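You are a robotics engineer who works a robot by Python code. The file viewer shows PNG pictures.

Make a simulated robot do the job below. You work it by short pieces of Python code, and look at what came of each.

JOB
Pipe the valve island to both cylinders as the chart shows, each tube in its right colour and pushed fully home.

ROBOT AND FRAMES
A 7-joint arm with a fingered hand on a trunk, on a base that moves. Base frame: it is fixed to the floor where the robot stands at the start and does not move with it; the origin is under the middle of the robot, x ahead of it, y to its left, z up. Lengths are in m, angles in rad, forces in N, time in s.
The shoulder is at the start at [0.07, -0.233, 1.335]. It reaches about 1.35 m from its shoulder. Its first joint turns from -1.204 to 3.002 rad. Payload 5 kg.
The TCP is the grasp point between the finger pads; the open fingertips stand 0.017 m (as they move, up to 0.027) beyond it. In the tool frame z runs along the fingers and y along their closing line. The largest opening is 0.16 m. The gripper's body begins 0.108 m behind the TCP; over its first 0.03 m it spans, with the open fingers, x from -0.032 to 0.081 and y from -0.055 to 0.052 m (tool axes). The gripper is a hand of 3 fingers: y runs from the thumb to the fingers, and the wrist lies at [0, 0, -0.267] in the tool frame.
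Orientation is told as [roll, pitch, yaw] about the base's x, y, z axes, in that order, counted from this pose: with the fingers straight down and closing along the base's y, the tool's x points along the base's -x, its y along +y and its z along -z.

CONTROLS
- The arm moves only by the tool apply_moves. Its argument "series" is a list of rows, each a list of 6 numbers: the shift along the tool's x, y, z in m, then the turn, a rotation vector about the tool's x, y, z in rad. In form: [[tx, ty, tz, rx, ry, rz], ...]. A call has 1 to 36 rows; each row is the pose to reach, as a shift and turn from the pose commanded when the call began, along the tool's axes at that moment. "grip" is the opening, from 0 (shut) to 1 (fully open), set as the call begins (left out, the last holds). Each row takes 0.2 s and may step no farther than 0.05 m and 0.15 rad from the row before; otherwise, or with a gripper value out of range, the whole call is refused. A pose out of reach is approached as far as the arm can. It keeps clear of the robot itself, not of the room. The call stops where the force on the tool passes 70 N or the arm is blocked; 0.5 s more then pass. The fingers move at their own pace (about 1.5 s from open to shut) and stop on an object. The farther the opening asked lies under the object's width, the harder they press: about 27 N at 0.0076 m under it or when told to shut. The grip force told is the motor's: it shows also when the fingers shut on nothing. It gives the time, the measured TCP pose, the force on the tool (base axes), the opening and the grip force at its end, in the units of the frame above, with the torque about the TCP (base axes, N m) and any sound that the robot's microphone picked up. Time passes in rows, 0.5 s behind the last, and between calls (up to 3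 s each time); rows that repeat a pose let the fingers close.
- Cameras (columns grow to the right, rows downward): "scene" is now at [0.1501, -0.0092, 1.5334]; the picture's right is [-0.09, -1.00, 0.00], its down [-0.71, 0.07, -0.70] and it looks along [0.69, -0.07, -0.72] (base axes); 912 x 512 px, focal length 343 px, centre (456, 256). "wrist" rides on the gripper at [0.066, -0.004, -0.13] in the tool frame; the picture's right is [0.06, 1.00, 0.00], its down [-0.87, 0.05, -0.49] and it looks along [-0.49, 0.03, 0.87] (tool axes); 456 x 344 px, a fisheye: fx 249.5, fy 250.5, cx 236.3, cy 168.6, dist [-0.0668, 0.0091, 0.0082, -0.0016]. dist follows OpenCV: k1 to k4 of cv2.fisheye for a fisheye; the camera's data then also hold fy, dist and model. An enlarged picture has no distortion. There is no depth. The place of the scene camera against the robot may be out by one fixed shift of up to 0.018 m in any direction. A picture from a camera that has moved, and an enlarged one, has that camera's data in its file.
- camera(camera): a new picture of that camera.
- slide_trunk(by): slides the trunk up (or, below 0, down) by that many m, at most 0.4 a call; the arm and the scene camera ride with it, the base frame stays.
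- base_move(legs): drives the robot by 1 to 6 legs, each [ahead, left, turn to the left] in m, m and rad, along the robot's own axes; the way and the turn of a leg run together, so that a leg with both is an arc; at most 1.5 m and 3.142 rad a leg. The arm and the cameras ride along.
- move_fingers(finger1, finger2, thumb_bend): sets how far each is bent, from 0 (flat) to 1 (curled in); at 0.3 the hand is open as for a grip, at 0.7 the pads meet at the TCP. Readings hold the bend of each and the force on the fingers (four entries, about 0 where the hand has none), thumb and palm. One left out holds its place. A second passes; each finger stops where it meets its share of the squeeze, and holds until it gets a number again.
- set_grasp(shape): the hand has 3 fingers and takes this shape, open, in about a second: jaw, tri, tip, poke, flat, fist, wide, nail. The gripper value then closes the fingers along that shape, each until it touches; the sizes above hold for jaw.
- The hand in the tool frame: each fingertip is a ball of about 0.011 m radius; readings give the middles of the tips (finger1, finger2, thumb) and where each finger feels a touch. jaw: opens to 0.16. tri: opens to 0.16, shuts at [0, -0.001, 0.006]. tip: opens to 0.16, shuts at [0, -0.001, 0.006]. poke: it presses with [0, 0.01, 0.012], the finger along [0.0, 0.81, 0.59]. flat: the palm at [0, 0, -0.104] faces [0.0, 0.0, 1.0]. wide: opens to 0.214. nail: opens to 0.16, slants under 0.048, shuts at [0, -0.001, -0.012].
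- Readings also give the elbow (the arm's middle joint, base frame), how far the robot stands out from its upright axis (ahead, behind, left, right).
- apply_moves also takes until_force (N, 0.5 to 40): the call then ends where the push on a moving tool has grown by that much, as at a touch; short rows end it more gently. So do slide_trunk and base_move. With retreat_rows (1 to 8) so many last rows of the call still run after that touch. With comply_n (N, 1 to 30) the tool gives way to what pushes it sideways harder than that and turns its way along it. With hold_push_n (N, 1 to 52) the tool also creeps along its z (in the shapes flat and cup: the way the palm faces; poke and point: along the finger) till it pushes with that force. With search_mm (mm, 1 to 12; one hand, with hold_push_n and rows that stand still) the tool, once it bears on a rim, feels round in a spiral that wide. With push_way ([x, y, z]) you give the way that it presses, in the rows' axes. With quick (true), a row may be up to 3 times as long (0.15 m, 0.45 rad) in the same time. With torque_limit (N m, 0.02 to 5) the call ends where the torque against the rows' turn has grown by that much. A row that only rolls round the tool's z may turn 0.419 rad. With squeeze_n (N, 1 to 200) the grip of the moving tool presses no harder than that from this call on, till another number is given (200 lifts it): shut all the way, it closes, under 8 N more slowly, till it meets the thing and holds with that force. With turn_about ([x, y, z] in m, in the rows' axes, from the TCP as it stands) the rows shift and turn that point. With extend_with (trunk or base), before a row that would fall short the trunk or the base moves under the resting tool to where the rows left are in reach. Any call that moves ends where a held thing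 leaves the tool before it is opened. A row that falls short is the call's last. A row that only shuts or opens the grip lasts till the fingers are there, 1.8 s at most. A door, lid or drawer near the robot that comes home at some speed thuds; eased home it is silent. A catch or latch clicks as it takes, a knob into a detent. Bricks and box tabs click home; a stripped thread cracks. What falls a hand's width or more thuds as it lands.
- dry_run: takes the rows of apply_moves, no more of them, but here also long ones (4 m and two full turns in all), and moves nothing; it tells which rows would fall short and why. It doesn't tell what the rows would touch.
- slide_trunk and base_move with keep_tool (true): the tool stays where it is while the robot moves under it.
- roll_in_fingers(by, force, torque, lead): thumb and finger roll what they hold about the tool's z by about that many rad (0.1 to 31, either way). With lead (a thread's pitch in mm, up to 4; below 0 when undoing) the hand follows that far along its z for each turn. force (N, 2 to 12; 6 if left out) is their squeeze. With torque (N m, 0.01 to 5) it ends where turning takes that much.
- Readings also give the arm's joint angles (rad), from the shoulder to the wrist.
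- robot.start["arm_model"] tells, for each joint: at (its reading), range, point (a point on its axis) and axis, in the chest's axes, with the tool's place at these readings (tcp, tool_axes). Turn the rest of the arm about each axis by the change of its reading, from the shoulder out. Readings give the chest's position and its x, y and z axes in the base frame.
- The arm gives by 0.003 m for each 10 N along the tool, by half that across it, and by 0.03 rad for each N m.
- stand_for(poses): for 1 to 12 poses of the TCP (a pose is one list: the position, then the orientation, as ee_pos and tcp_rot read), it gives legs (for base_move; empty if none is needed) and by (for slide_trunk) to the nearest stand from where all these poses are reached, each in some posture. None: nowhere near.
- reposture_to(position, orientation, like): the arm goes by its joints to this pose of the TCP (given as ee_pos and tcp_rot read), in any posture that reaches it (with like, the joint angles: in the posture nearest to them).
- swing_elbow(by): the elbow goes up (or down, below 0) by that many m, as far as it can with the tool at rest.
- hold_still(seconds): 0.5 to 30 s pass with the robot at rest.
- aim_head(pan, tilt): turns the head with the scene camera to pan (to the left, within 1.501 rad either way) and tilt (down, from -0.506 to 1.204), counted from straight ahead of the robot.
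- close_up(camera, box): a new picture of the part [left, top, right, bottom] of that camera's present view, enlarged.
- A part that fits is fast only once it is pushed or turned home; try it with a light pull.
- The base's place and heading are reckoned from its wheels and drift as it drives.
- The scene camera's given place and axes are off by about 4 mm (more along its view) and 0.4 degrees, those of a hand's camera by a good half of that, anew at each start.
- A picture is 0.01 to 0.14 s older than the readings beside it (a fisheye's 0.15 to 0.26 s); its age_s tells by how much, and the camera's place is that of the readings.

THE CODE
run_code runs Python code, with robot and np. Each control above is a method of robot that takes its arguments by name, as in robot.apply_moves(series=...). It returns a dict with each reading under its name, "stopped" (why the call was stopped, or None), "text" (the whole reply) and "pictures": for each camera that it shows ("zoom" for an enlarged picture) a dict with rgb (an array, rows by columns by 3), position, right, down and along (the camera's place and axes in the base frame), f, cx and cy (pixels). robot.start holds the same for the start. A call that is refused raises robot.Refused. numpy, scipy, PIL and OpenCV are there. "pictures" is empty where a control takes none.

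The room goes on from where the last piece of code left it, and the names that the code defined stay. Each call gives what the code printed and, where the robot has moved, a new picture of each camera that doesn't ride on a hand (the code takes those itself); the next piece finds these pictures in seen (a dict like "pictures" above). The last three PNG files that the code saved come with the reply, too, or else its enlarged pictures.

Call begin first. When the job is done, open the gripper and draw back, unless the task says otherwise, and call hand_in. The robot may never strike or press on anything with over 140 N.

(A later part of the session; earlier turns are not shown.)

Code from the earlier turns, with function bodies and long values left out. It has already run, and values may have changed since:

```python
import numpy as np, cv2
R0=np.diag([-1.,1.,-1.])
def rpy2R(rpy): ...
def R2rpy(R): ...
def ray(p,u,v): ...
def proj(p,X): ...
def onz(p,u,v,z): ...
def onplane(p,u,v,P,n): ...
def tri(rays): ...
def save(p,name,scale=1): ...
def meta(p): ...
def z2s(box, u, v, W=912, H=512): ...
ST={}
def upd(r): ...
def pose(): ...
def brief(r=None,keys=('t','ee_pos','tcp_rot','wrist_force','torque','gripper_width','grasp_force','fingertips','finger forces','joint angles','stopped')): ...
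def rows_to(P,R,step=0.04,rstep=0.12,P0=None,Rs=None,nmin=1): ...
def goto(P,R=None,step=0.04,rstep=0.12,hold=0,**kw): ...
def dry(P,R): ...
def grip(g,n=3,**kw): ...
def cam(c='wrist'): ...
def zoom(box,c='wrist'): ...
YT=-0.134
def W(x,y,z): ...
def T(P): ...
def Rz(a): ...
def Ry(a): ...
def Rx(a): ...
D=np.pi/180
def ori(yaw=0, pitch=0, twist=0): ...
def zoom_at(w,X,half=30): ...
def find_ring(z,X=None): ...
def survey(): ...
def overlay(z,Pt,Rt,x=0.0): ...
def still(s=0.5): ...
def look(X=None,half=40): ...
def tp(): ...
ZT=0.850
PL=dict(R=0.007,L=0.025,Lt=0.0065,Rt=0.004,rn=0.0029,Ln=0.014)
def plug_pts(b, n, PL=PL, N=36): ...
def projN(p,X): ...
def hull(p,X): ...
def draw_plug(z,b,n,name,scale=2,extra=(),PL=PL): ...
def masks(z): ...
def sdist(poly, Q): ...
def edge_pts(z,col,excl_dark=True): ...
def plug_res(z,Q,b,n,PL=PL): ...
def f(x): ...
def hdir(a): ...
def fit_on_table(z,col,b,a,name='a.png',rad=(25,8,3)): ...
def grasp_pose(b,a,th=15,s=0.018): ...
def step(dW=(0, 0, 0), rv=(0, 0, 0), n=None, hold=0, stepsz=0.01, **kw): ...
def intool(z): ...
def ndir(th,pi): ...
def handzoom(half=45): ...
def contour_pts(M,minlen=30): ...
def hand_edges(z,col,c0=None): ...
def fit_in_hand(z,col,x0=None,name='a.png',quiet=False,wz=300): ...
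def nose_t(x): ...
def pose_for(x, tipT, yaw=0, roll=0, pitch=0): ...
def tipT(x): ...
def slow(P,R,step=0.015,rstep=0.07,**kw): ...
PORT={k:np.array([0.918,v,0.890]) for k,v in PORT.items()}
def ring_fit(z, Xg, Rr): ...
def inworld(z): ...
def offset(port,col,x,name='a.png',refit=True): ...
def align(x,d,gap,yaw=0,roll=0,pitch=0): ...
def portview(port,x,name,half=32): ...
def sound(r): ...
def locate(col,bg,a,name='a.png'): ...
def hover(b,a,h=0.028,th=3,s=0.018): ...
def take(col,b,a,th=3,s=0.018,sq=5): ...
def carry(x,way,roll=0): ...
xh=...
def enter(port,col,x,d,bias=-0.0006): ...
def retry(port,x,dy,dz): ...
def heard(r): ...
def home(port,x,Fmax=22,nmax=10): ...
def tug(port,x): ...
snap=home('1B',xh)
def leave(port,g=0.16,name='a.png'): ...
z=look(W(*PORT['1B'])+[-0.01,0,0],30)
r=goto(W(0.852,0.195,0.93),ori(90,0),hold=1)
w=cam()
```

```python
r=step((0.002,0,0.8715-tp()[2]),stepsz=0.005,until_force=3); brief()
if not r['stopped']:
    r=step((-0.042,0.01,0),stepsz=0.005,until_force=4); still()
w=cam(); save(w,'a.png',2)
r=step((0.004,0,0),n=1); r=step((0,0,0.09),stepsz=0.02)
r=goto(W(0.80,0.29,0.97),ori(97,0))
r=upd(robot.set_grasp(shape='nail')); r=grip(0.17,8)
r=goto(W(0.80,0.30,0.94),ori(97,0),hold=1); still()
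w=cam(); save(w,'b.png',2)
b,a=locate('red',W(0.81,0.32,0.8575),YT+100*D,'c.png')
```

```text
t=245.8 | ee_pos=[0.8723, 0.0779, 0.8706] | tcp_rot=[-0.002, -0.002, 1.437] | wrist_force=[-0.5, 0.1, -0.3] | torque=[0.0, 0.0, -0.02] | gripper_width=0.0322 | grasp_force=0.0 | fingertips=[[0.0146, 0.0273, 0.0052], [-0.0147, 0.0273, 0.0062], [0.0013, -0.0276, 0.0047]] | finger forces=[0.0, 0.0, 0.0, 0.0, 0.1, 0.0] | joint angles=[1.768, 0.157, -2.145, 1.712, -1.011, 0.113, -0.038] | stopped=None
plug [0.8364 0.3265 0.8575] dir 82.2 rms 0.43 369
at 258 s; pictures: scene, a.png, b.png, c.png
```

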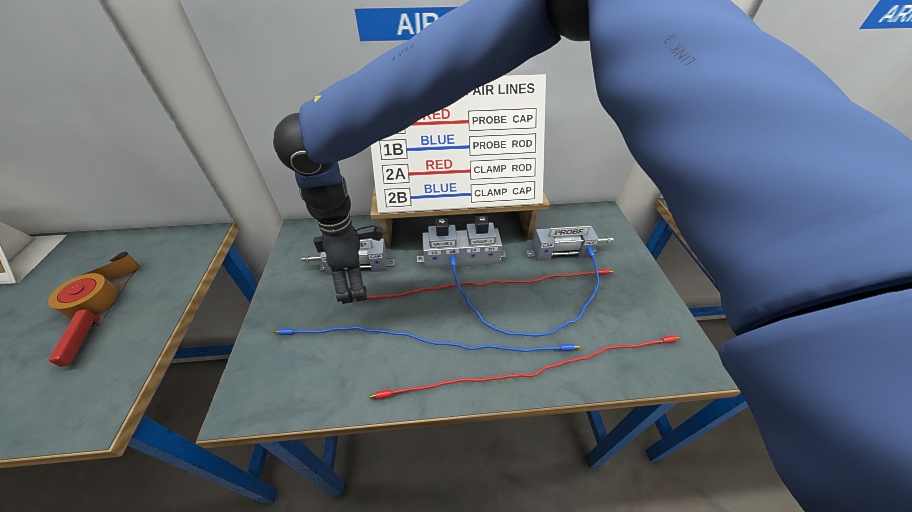

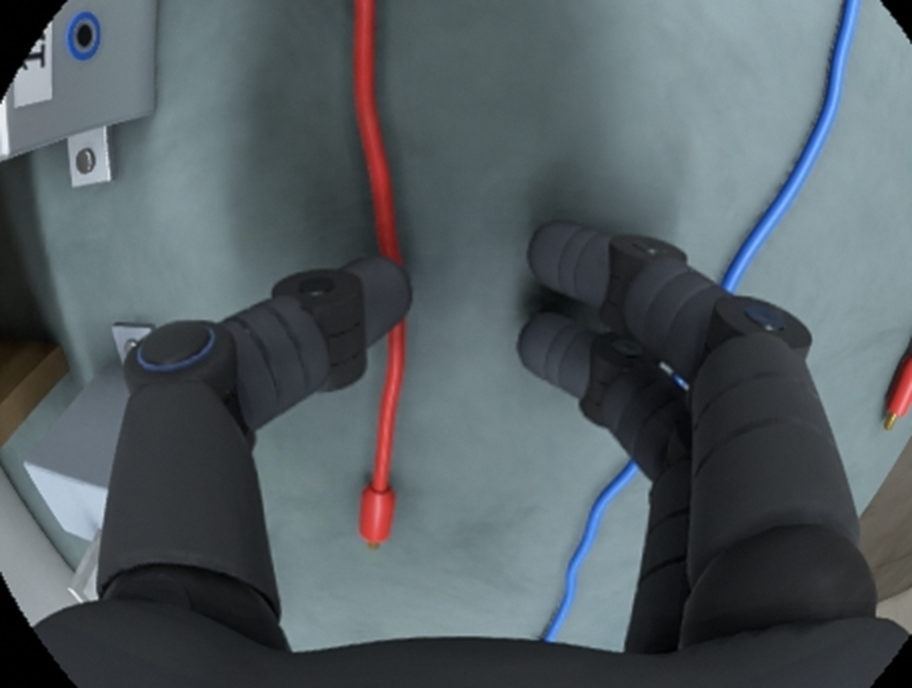

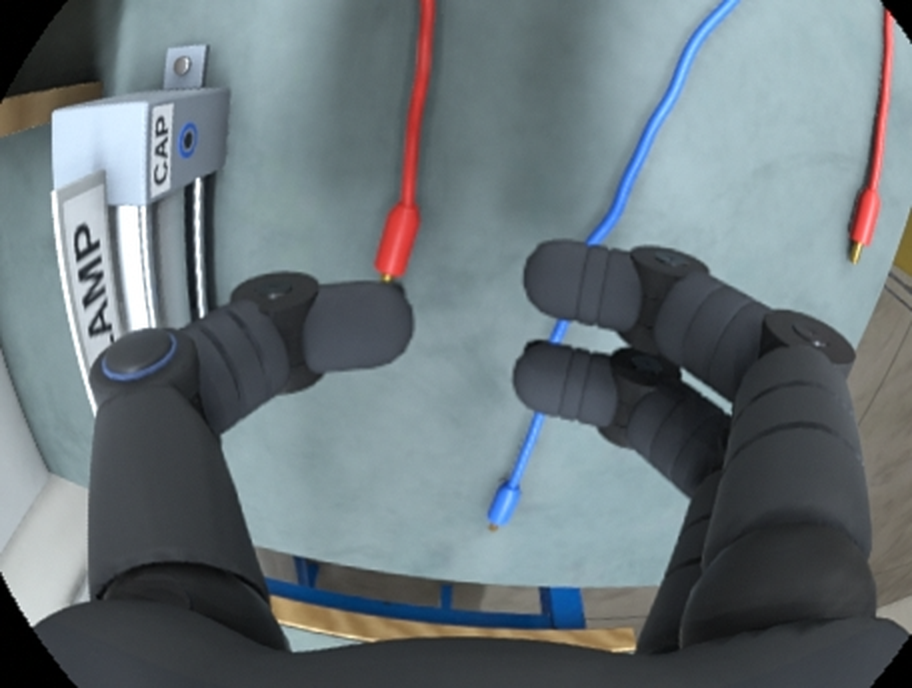

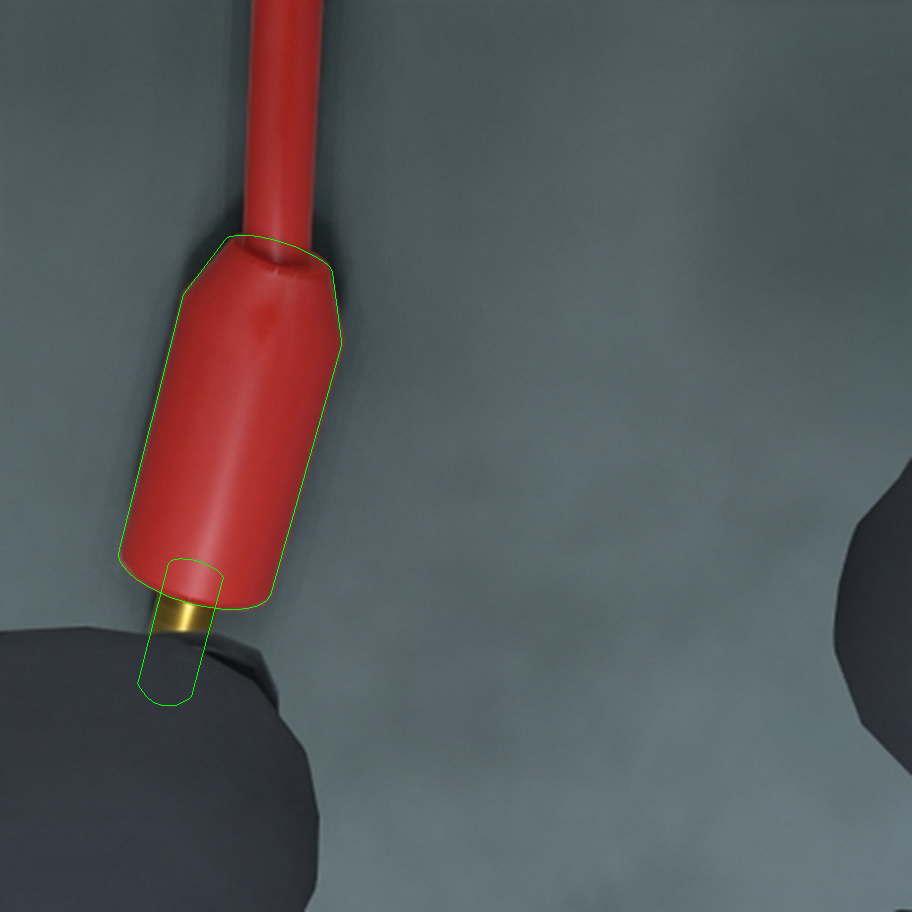

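```python
print([T(onz(w,u/2,v/2,ZT+0.005)) for u,v in [(409,200),(415,110),(427,5)]])
r=goto(W(0.81,0.25,0.98),ori(90,0))
r=upd(robot.set_grasp(shape='jaw')); r=grip(0.2,8)
r=goto(W(0.825,0.262,0.92),ori(90,0),hold=1)
r=step((0.0,0,0.8712-tp()[2]),stepsz=0.005,until_force=3); brief()
if not r['stopped']:
    r=step((-0.036,0.008,0),stepsz=0.005,until_force=4); still()
r=step((0.004,0,0),n=1); r=step((0,0,0.09),stepsz=0.02)
r=goto(W(0.80,0.29,0.97),ori(90,0))
r=upd(robot.set_grasp(shape='nail')); r=grip(0.17,8)
r=goto(W(0.81,0.31,0.93),ori(87,0),hold=1); still()
w=cam(); save(w,'b.png',2)
b,a=locate('red',W(0.815,0.325,0.8575),YT+82*D,'c.png')
```

```text
[array([0.8317, 0.2922, 0.855 ]), array([0.8356, 0.2512, 0.855 ]), array([0.8392, 0.2024, 0.855 ])]
t=267.4 | ee_pos=[0.8543, 0.1492, 0.8715] | tcp_rot=[-0.001, -0.001, 1.444] | wrist_force=[0.3, -0.9, -0.3] | torque=[-0.02, 0.02, 0.01] | gripper_width=0.0328 | grasp_force=0.1 | fingertips=[[0.0146, 0.0258, 0.0058], [-0.0151, 0.026, 0.0062], [-0.0005, -0.0281, 0.0054]] | finger forces=[0.0, 0.0, 0.1, 0.1, 0.0, 0.0] | joint angles=[1.758, 0.054, -2.117, 1.691, -1.019, 0.119, 0.042] | stopped=None
plug [0.807  0.3243 0.8575] dir 82.0 rms 0.49 508
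at 279 s; pictures: scene, b.png, c.png
```

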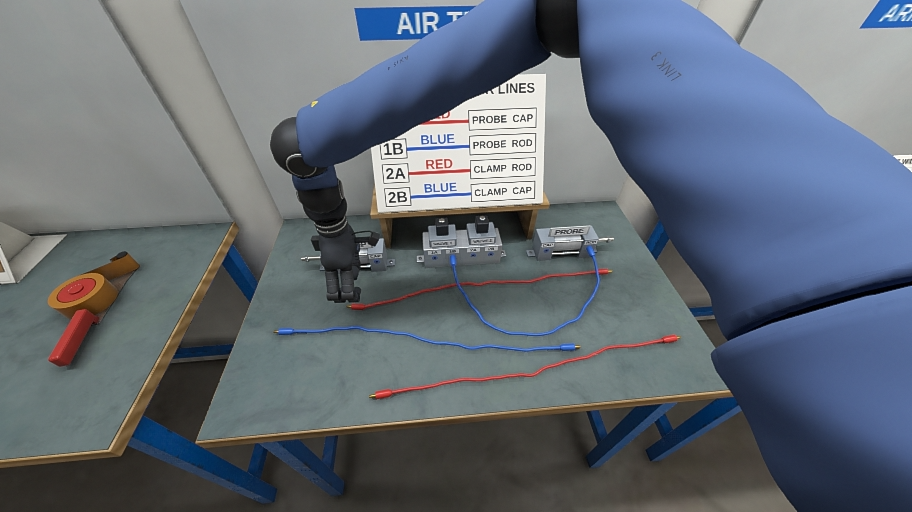

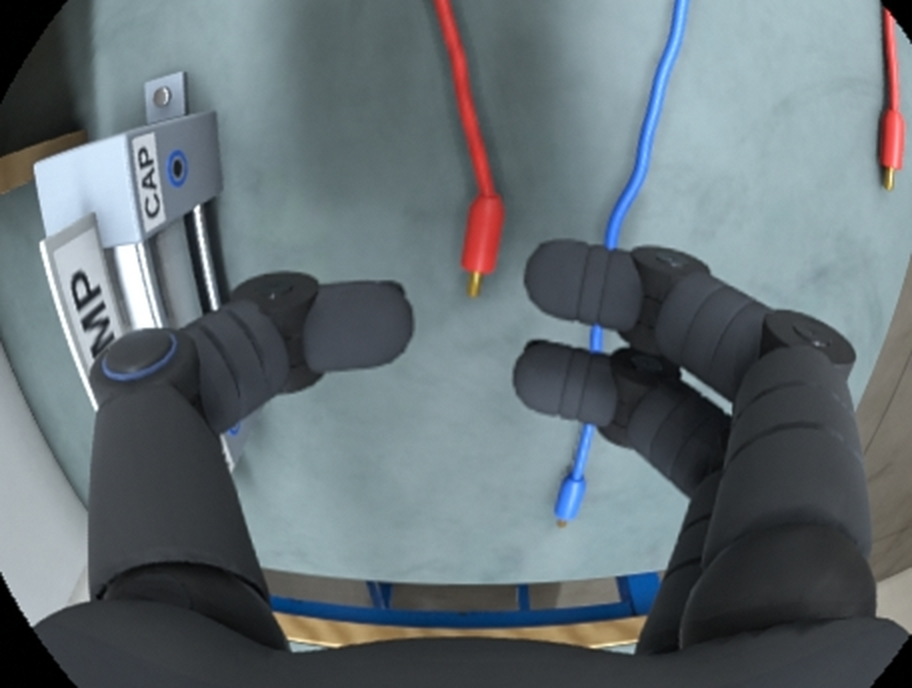

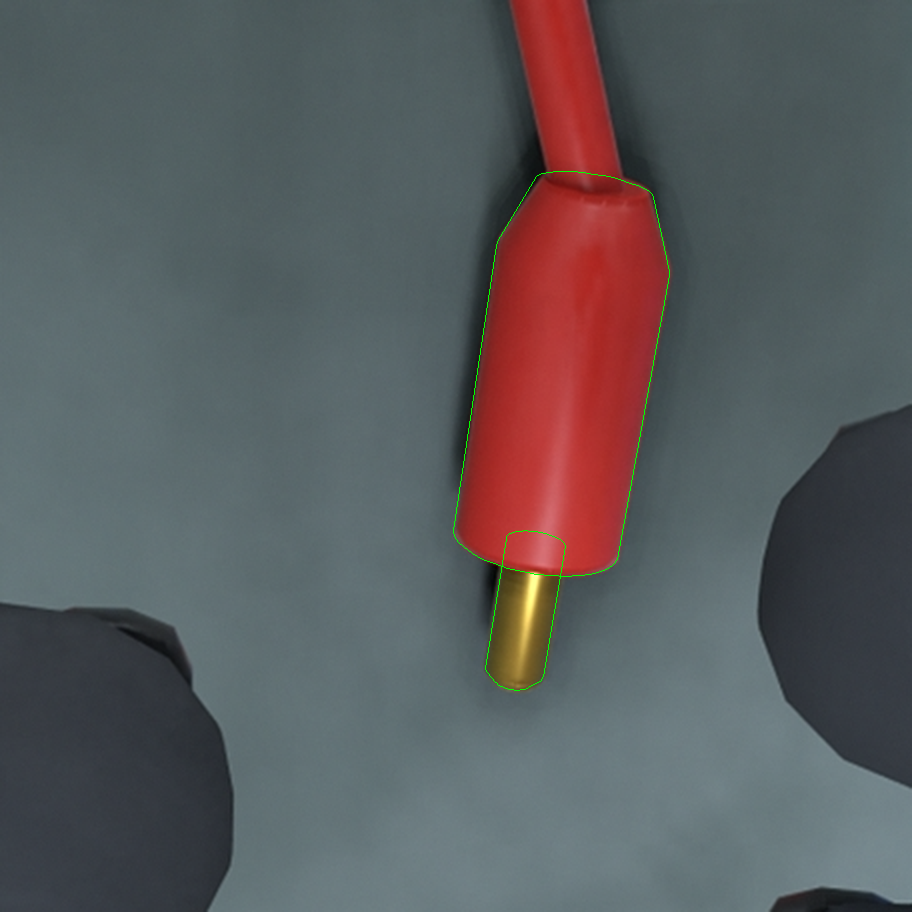

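```python
hover(b,a,s=0.0185); xh=take('red',b,a,s=0.0185)
```

```text
plug [0.8071 0.325  0.8575] dir 81.9 rms 0.57 588
corr [-0.0001  0.0004 -0.0289]
STOPPED stopped in row 10: the force on the tool changed by as much as was asked; the commanded pose now lies on the row's line, as far along as the tool got
down at [0.8038 0.3002 0.8494] [[0.0162, 0.0177, -0.0009], [-0.0138, 0.0186, -0.0008], [0.0001, -0.0259, -0.0005]]
t=287.8 | ee_pos=[0.8355, 0.1905, 0.8478] | tcp_rot=[-0.007, -0.005, 1.347] | wrist_force=[-0.1, 1.7, 3.9] | torque=[0.04, 0.02, 0.02] | gripper_width=0.0056 | grasp_force=5.3 | fingertips=[[0.0156, 0.009, -0.0127], [-0.0153, 0.0132, -0.0117], [0.0003, -0.0173, -0.0131]] | finger forces=[0.0, 5.0, 0.0, 0.0, 5.2, 0.0] | joint angles=[1.719, -0.005, -2.101, 1.674, -1.028, 0.086, 0.183] | stopped=None
[None, [-0.0138, 0.0072, -0.0073], [-0.0021, -0.0092, -0.009]]
in hand b(mm) [-25.7  -9.5  -9.2] twist 16.2 nose down 0.5 inl 118 / 130 41 / 56
t=290.3 | ee_pos=[0.8343, 0.1903, 0.8876] | tcp_rot=[-0.007, -0.003, 1.347] | wrist_force=[-0.8, -0.5, -1.1] | torque=[0.03, -0.01, -0.02] | gripper_width=0.005 | grasp_force=5.1 | fingertips=[[0.0156, 0.009, -0.0127], [-0.0153, 0.0132, -0.0117], [-0.0005, -0.0161, -0.0133]] | finger forces=[0.1, 3.3, 0.1, 0.0, 3.4, 0.0] | joint angles=[1.763, 0.01, -2.065, 1.703, -1.061, 0.119, 0.195] | stopped=None
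[None, [-0.0134, 0.0044, -0.0101], [-0.0033, -0.0073, -0.0086]]
in hand b(mm) [-26.7  -9.6  -7.2] twist 17.1 nose down 0.1 inl 112 / 126 42 / 55
at 290 s; pictures: scene, a.png, b.png
```

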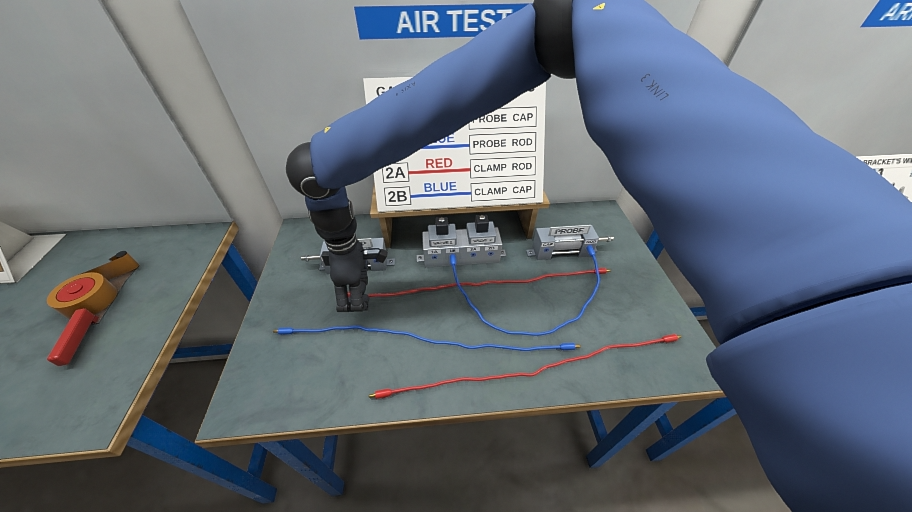

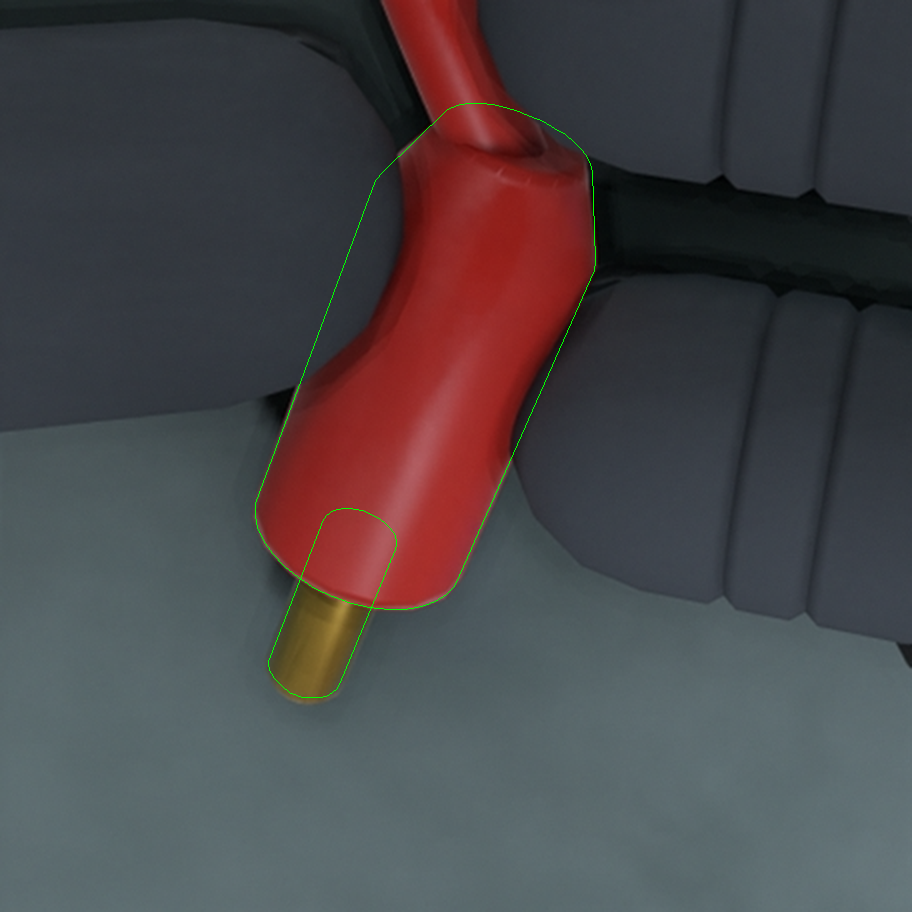

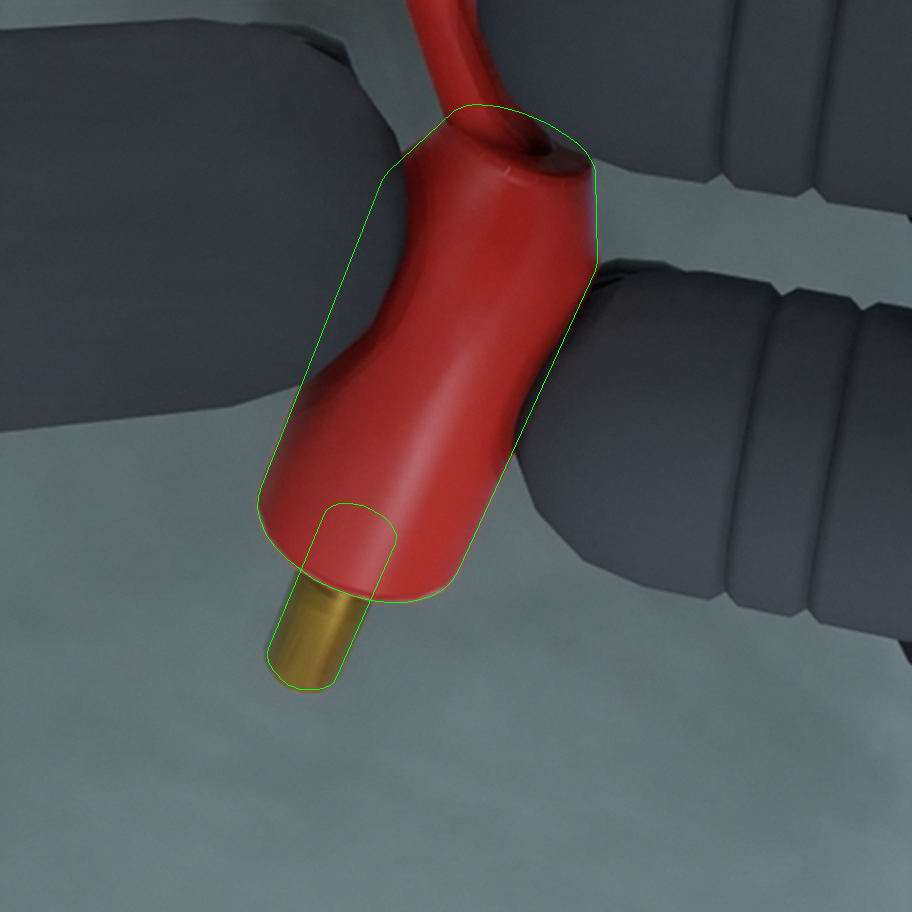

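```python
ok=carry(xh,[((0.79,0.42,0.895),70),((0.81,0.43,0.895),30),((0.84,0.395,0.893),0),((0.875,0.387,0.891),0)])
if ok:
    xh,d=offset('cROD','red',xh,None)
    align(xh,d,0.018); xh,d=offset('cROD','red',xh,'a.png')
    draw_plug(intool(handzoom()),xh[:3],ndir(xh[3],xh[4]),'b.png',PL=PL)
    save(cam(),'c.png',2)
```

```text
t=298.6 | ee_pos=[0.8769, 0.2728, 0.8838] | tcp_rot=[-0.004, -0.008, 0.16] | wrist_force=[-0.7, -0.1, -0.1] | torque=[0.01, 0.02, -0.03] | gripper_width=0.005 | grasp_force=5.0 | fingertips=[[0.0153, 0.0089, -0.014], [-0.0153, 0.0132, -0.0117], [-0.0005, -0.0161, -0.0133]] | finger forces=[0.1, 3.1, 0.0, 0.0, 2.7, 0.0] | joint angles=[1.651, -0.11, -1.95, 1.456, -1.197, 0.11, 1.281] | stopped=None
[None, [-0.0113, 0.0052, -0.0097], [-0.0028, -0.0076, -0.0098]]
in hand b(mm) [-25.2 -10.3  -7.8] twist 19.7 nose down 0.6 inl 76 / 114 44 / 55
ring [0.9203 0.3858 0.8914] sd 0.052 nose->ring mm [46.6  1.5 -0.3] axis yaw,up -2.9 -0.1
in hand b(mm) [-26.5 -10.4  -6.4] twist 19.8 nose down -0.0 inl 95 / 115 43 / 55
ring [0.9211 0.3866 0.8905] sd 0.073 nose->ring mm [16.9 -1.1  0.8] axis yaw,up -0.1 0.6
at 300 s; pictures: scene, a.png, b.png, c.png
```

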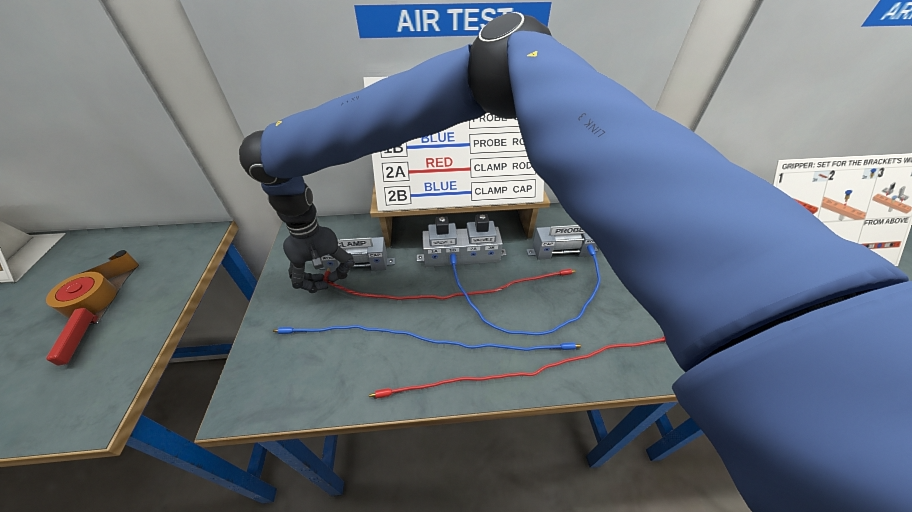

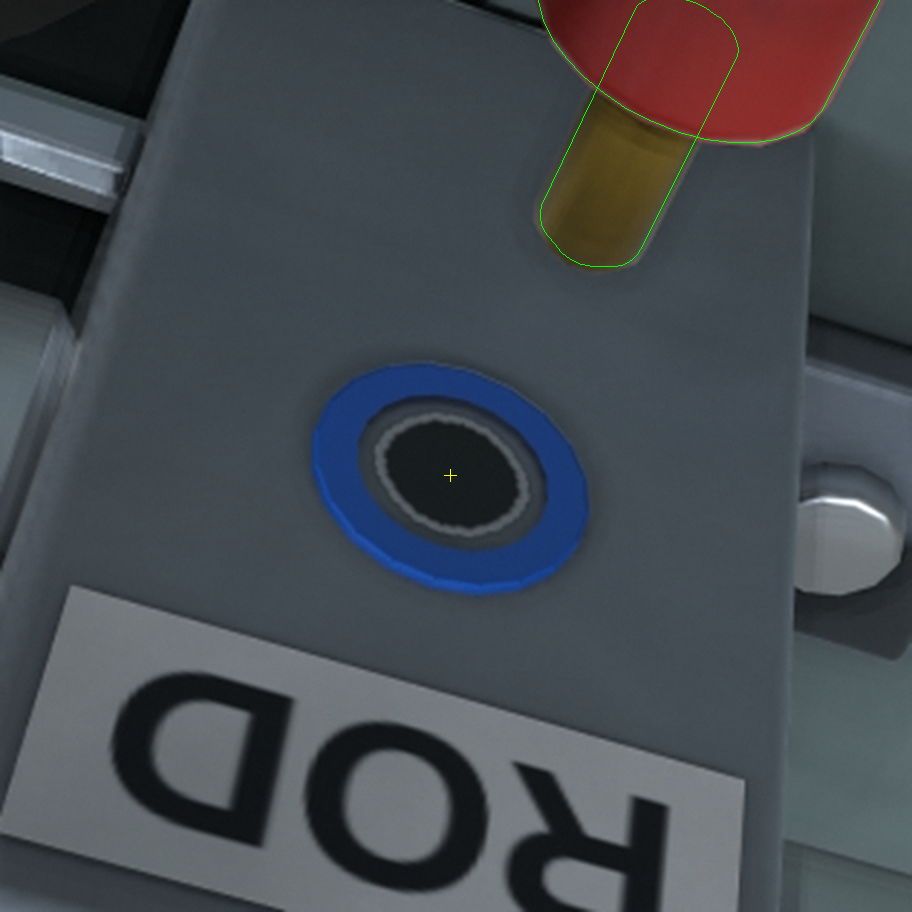

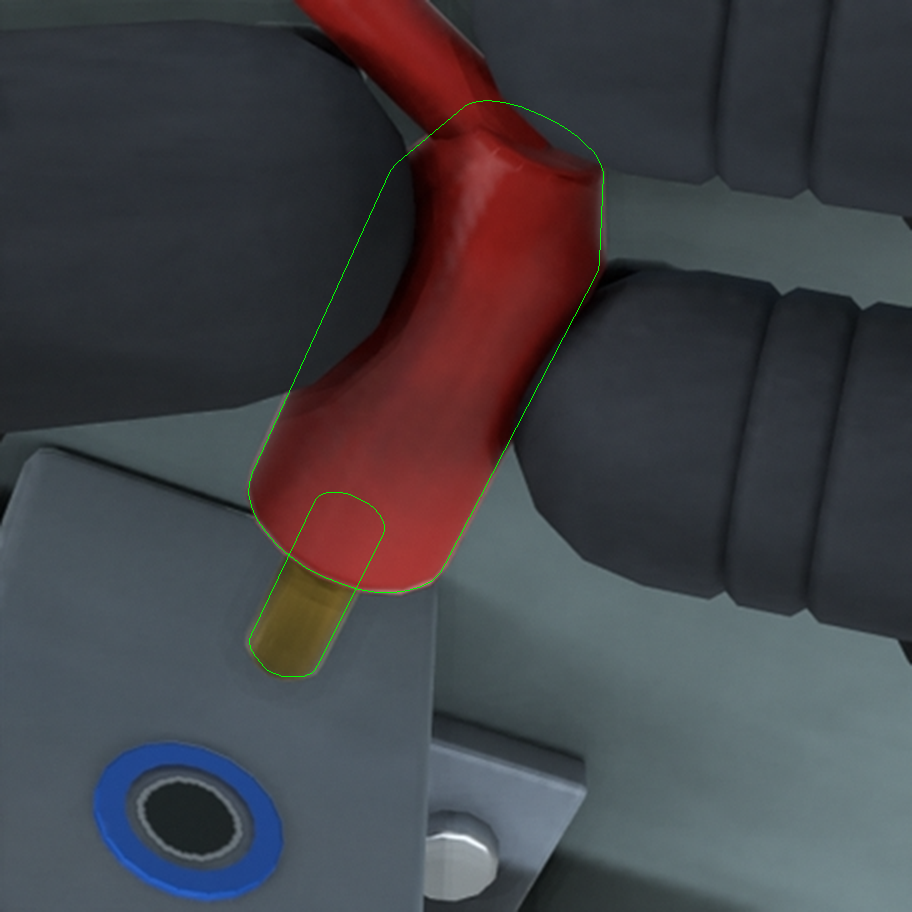

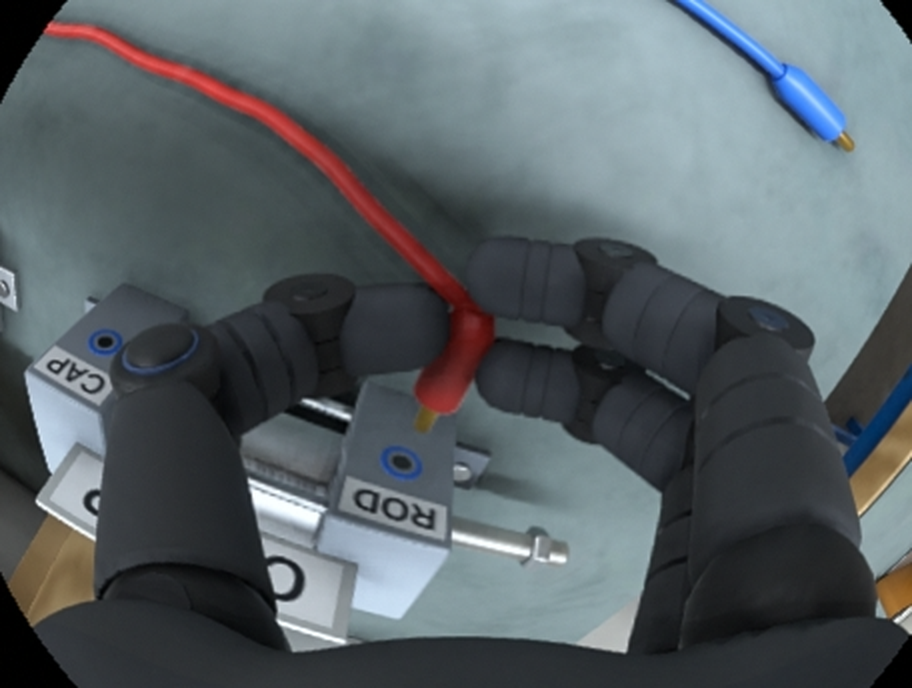

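```python
enter('cROD','red',xh,d,bias=-0.0008)
```

```text
ring [0.9197 0.3856 0.8912] sd 0.075 nose->ring mm [10.8 -0.2  1.7] axis yaw,up -0.1 0.6
F [-2.5741  0.1575 -0.14  ] depth mm 4.6
at 306 s; pictures: scene, a.png, b.png
```

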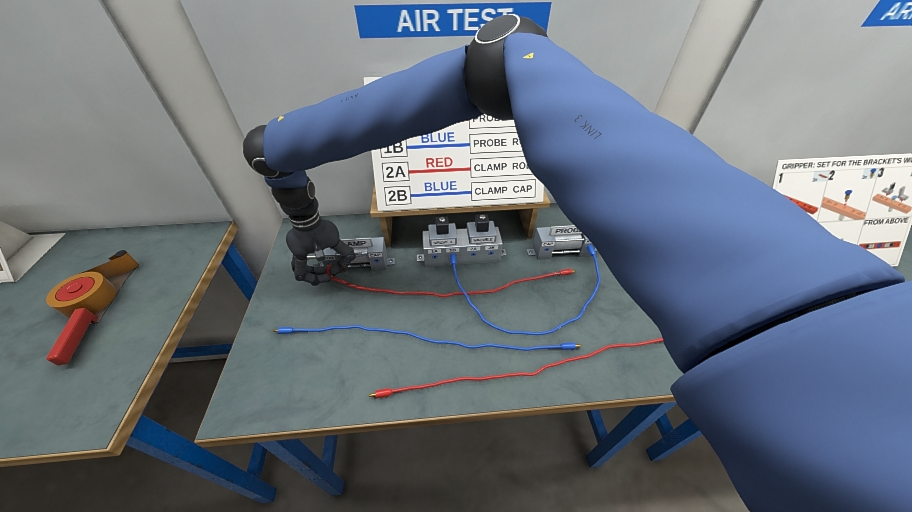

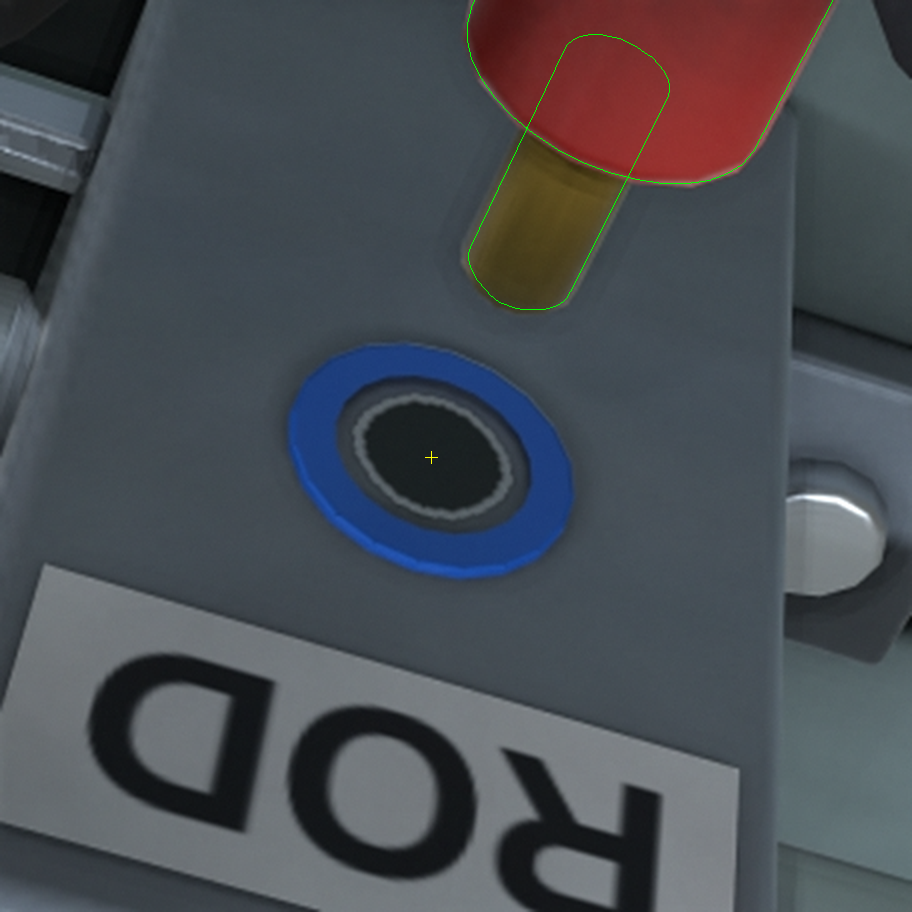

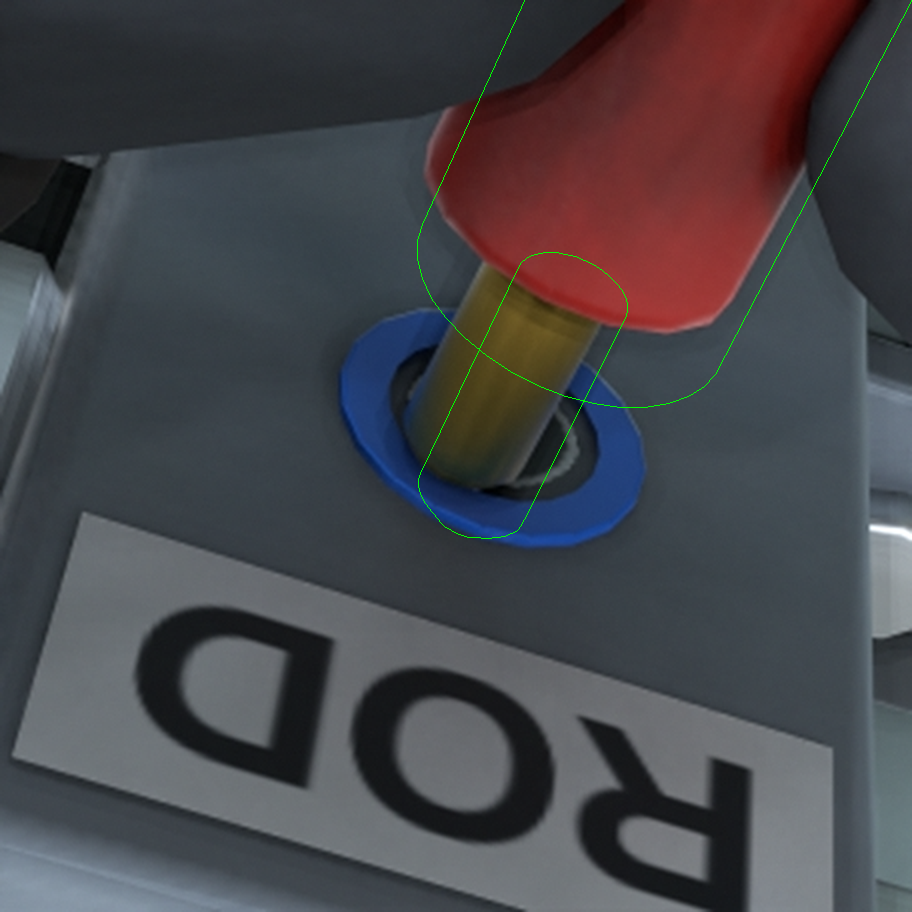

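```python
r=step((-0.012,0,0),stepsz=0.003,hold=1); still(); brief(); print(ST['r'].get('touch'))
xh=fit_in_hand(handzoom(),'red',xh,'b.png')
```

```text
t=307.9 | ee_pos=[0.9149, 0.2668, 0.884] | tcp_rot=[-0.002, -0.01, 0.21] | wrist_force=[-0.1, 0.8, -0.2] | torque=[-0.02, 0.02, 0.0] | gripper_width=0.0016 | grasp_force=5.0 | fingertips=[[0.0147, 0.007, -0.0117], [-0.0149, 0.0124, -0.0106], [0.0006, -0.0147, -0.0125]] | finger forces=[0.6, 4.9, 0.0, 0.0, 5.4, 0.0] | joint angles=[1.665, -0.126, -1.979, 1.368, -1.175, 0.159, 1.162] | stopped=None
[[0.0059, 0.0044, -0.0094], [-0.0118, 0.0049, -0.0048], [-0.0066, -0.007, -0.0048]]
in hand b(mm) [-20.  -10.5  -9.5] twist 23.1 nose down -3.6 inl 60 / 90 55 / 63
at 308 s; pictures: scene, b.png
```

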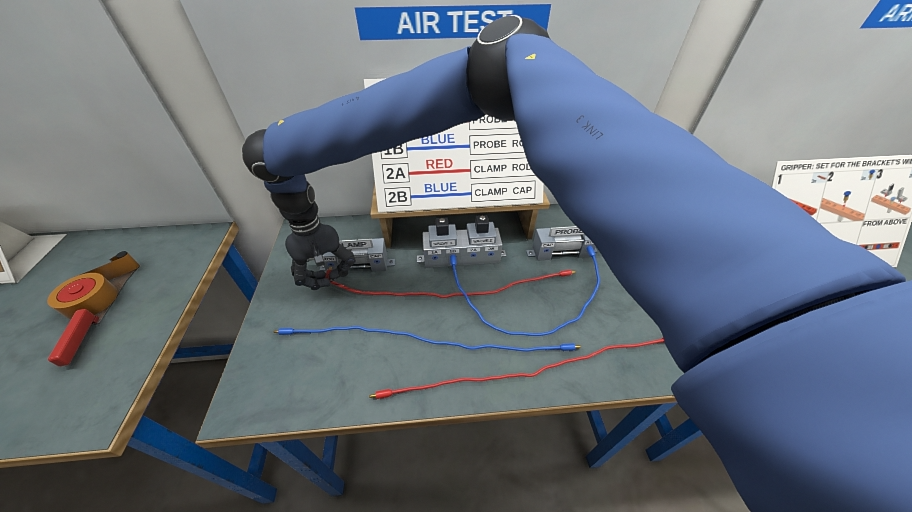

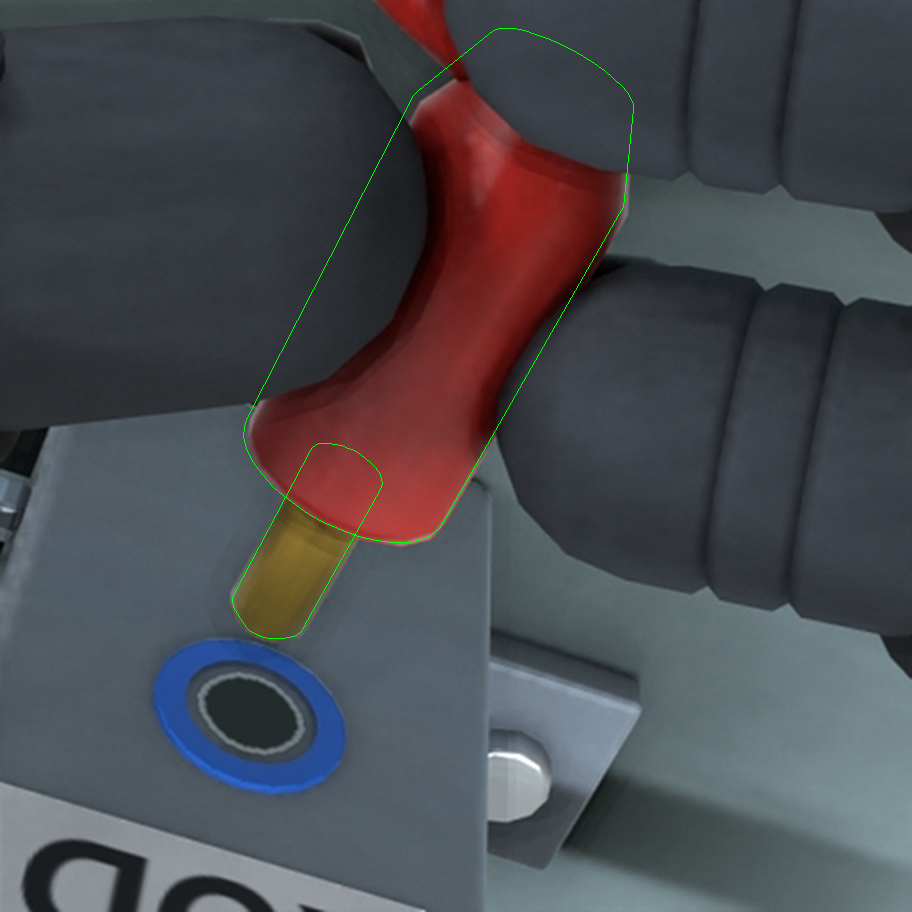

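```python
r=step((-0.04,0,0),stepsz=0.008)
t,n=tipT(xh); P,R=pose()
R2=Rz(R2rpy(R)[2]+10*D)@R0
P2=W(0.795,0.375,0.862); r=slow(P2,R2,step=0.008,hold=1); brief()
r=step((0,0,-0.012),stepsz=0.001,until_force=2); print(tp())
r=grip(0.17,5); r=step((0,0,0.03),stepsz=0.008,hold=1); still()
Pt,Rt=pose(); bg=Pt+Rt@xh[:3]; bg[2]=ZT+0.0075; nn=Rt@ndir(xh[3],0)
b,a=locate('red',bg,np.arctan2(nn[1],nn[0]),'a.png'); save(cam(),'b.png',2)
```

```text
t=310.9 | ee_pos=[0.8395, 0.2676, 0.8602] | tcp_rot=[0.003, -0.004, 0.386] | wrist_force=[0.7, 0.6, -0.7] | torque=[0.01, 0.02, 0.01] | gripper_width=0.0016 | grasp_force=5.3 | fingertips=[[0.0147, 0.007, -0.0117], [-0.0149, 0.0124, -0.0106], [0.0006, -0.0147, -0.0125]] | finger forces=[0.7, 5.4, 0.1, 0.1, 5.6, 0.0] | joint angles=[1.653, -0.094, -1.988, 1.555, -1.143, 0.08, 1.133] | stopped=None
STOPPED stopped in row 11: the force on the tool changed by as much as was asked; the commanded pose now lies on the row's line, as far along as the tool got
[0.7955 0.3767 0.8532]
plug [0.8191 0.3781 0.8575] dir 9.2 rms 0.61 538
at 318 s; pictures: scene, a.png, b.png
```

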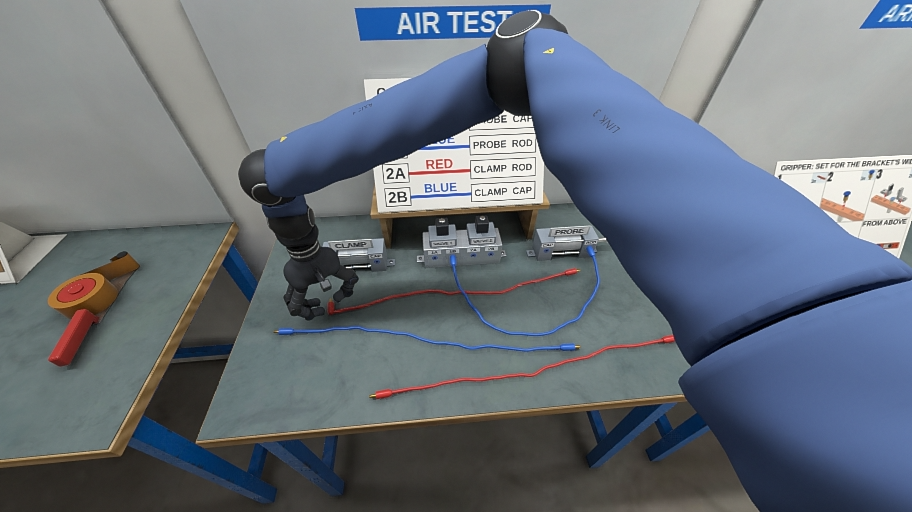

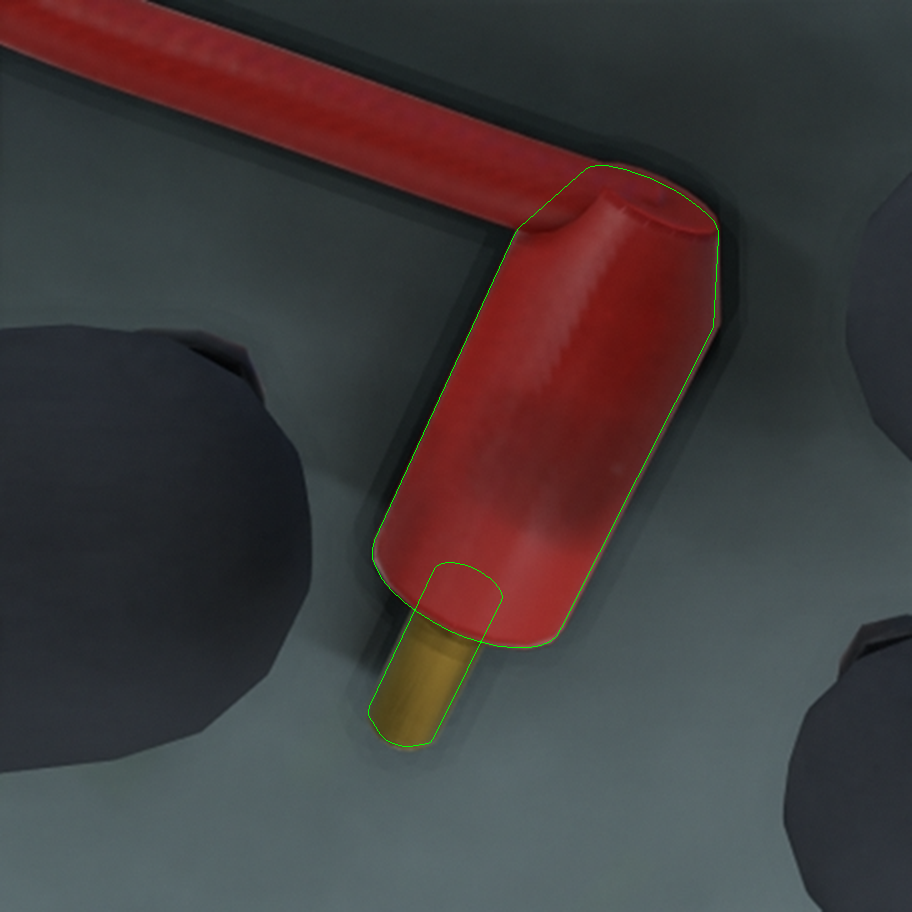

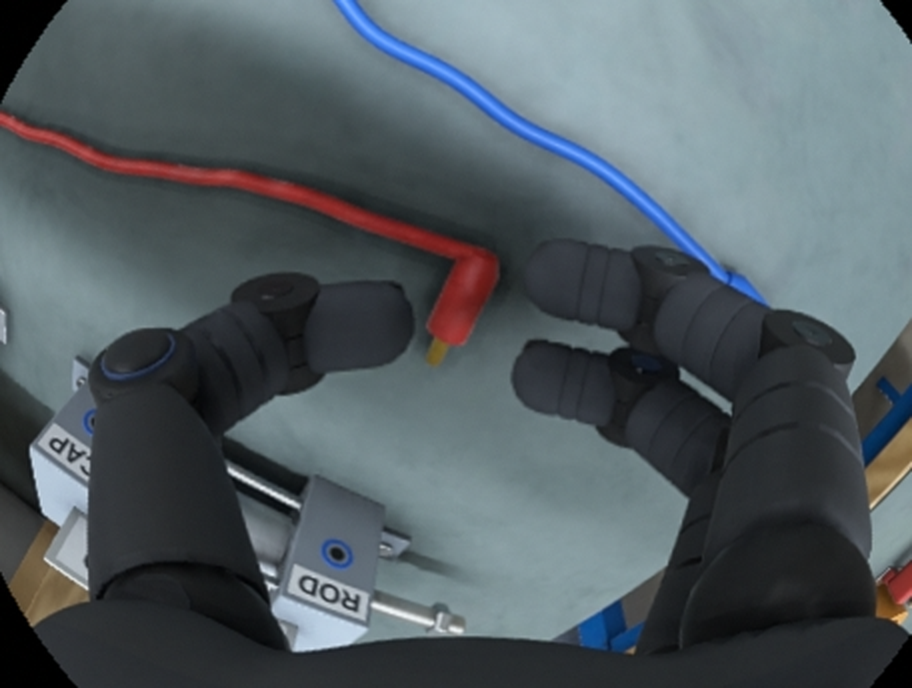

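```python
hover(b,a,th=0,s=0.008)
b,a=locate('red',b,a,None)
P,R=grasp_pose(b,a,0,0.008); P[2]=ZT
d=T(P)-tp(); d[2]+=0.007
r=step(d,hold=1,stepsz=0.005,until_force=4)
r=step((0,0,-0.014),stepsz=0.001,until_force=3); print(tp())
r=grip(0,12,squeeze_n=5,hold_push_n=3); brief(); print(r.get('touch'))
r=step((0,0,0.005),stepsz=0.003,hold=1)
P,R=grasp_pose(W(0.826,0.40,0.8575),YT+65*D,0,0.008); P[2]=ZT+0.004
r=slow(P,R,step=0.006,rstep=0.07,hold=1); brief()
r=step((0,0,-0.008),stepsz=0.001,until_force=2); print(tp())
r=grip(0.17,5); r=step((0,0,0.03),stepsz=0.008,hold=1); still()
b,a=locate('red',W(0.826,0.40,0.8575),YT+65*D,'a.png'); save(cam(),'b.png',2)
```

```text
plug [0.8178 0.3787 0.8575] dir 9.0 rms 0.66 602
STOPPED stopped in row 12: the force on the tool changed by as much as was asked; the commanded pose now lies on the row's line, as far along as the tool got
[0.8039 0.3765 0.8492]
t=327.6 | ee_pos=[0.8478, 0.2655, 0.8486] | tcp_rot=[0.0, -0.004, 0.033] | wrist_force=[0.0, 2.0, 2.3] | torque=[0.02, 0.01, 0.05] | gripper_width=0.0102 | grasp_force=5.2 | fingertips=[[0.0148, 0.0157, -0.0122], [-0.0148, 0.0133, -0.0124], [0.001, -0.0173, -0.014]] | finger forces=[3.1, 2.6, 0.0, 0.0, 3.6, 0.0] | joint angles=[1.581, -0.089, -1.948, 1.504, -1.194, 0.028, 1.431] | stopped=None
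[[0.0144, 0.0099, -0.0073], [-0.0139, 0.0058, -0.0091], [-0.0016, -0.008, -0.0113]]
t=332.0 | ee_pos=[0.8623, 0.2741, 0.8522] | tcp_rot=[-0.002, 0.004, 0.996] | wrist_force=[-0.9, 1.1, 0.4] | torque=[-0.01, -0.01, 0.0] | gripper_width=0.0097 | grasp_force=3.9 | fingertips=[[0.0148, 0.0157, -0.0122], [-0.0148, 0.0133, -0.0124], [0.0001, -0.0182, -0.0126]] | finger forces=[1.6, 1.9, 0.0, 0.0, 3.1, 0.1] | joint angles=[1.681, -0.155, -2.091, 1.471, -1.049, 0.155, 0.511] | stopped=None
STOPPED stopped in row 7: the force on the tool changed by as much as was asked; the commanded pose now lies on the row's line, as far along as the tool got
[0.8179 0.3861 0.8486]
plug [0.8283 0.3975 0.8575] dir 54.1 rms 0.6 619
at 338 s; pictures: scene, a.png, b.png
```

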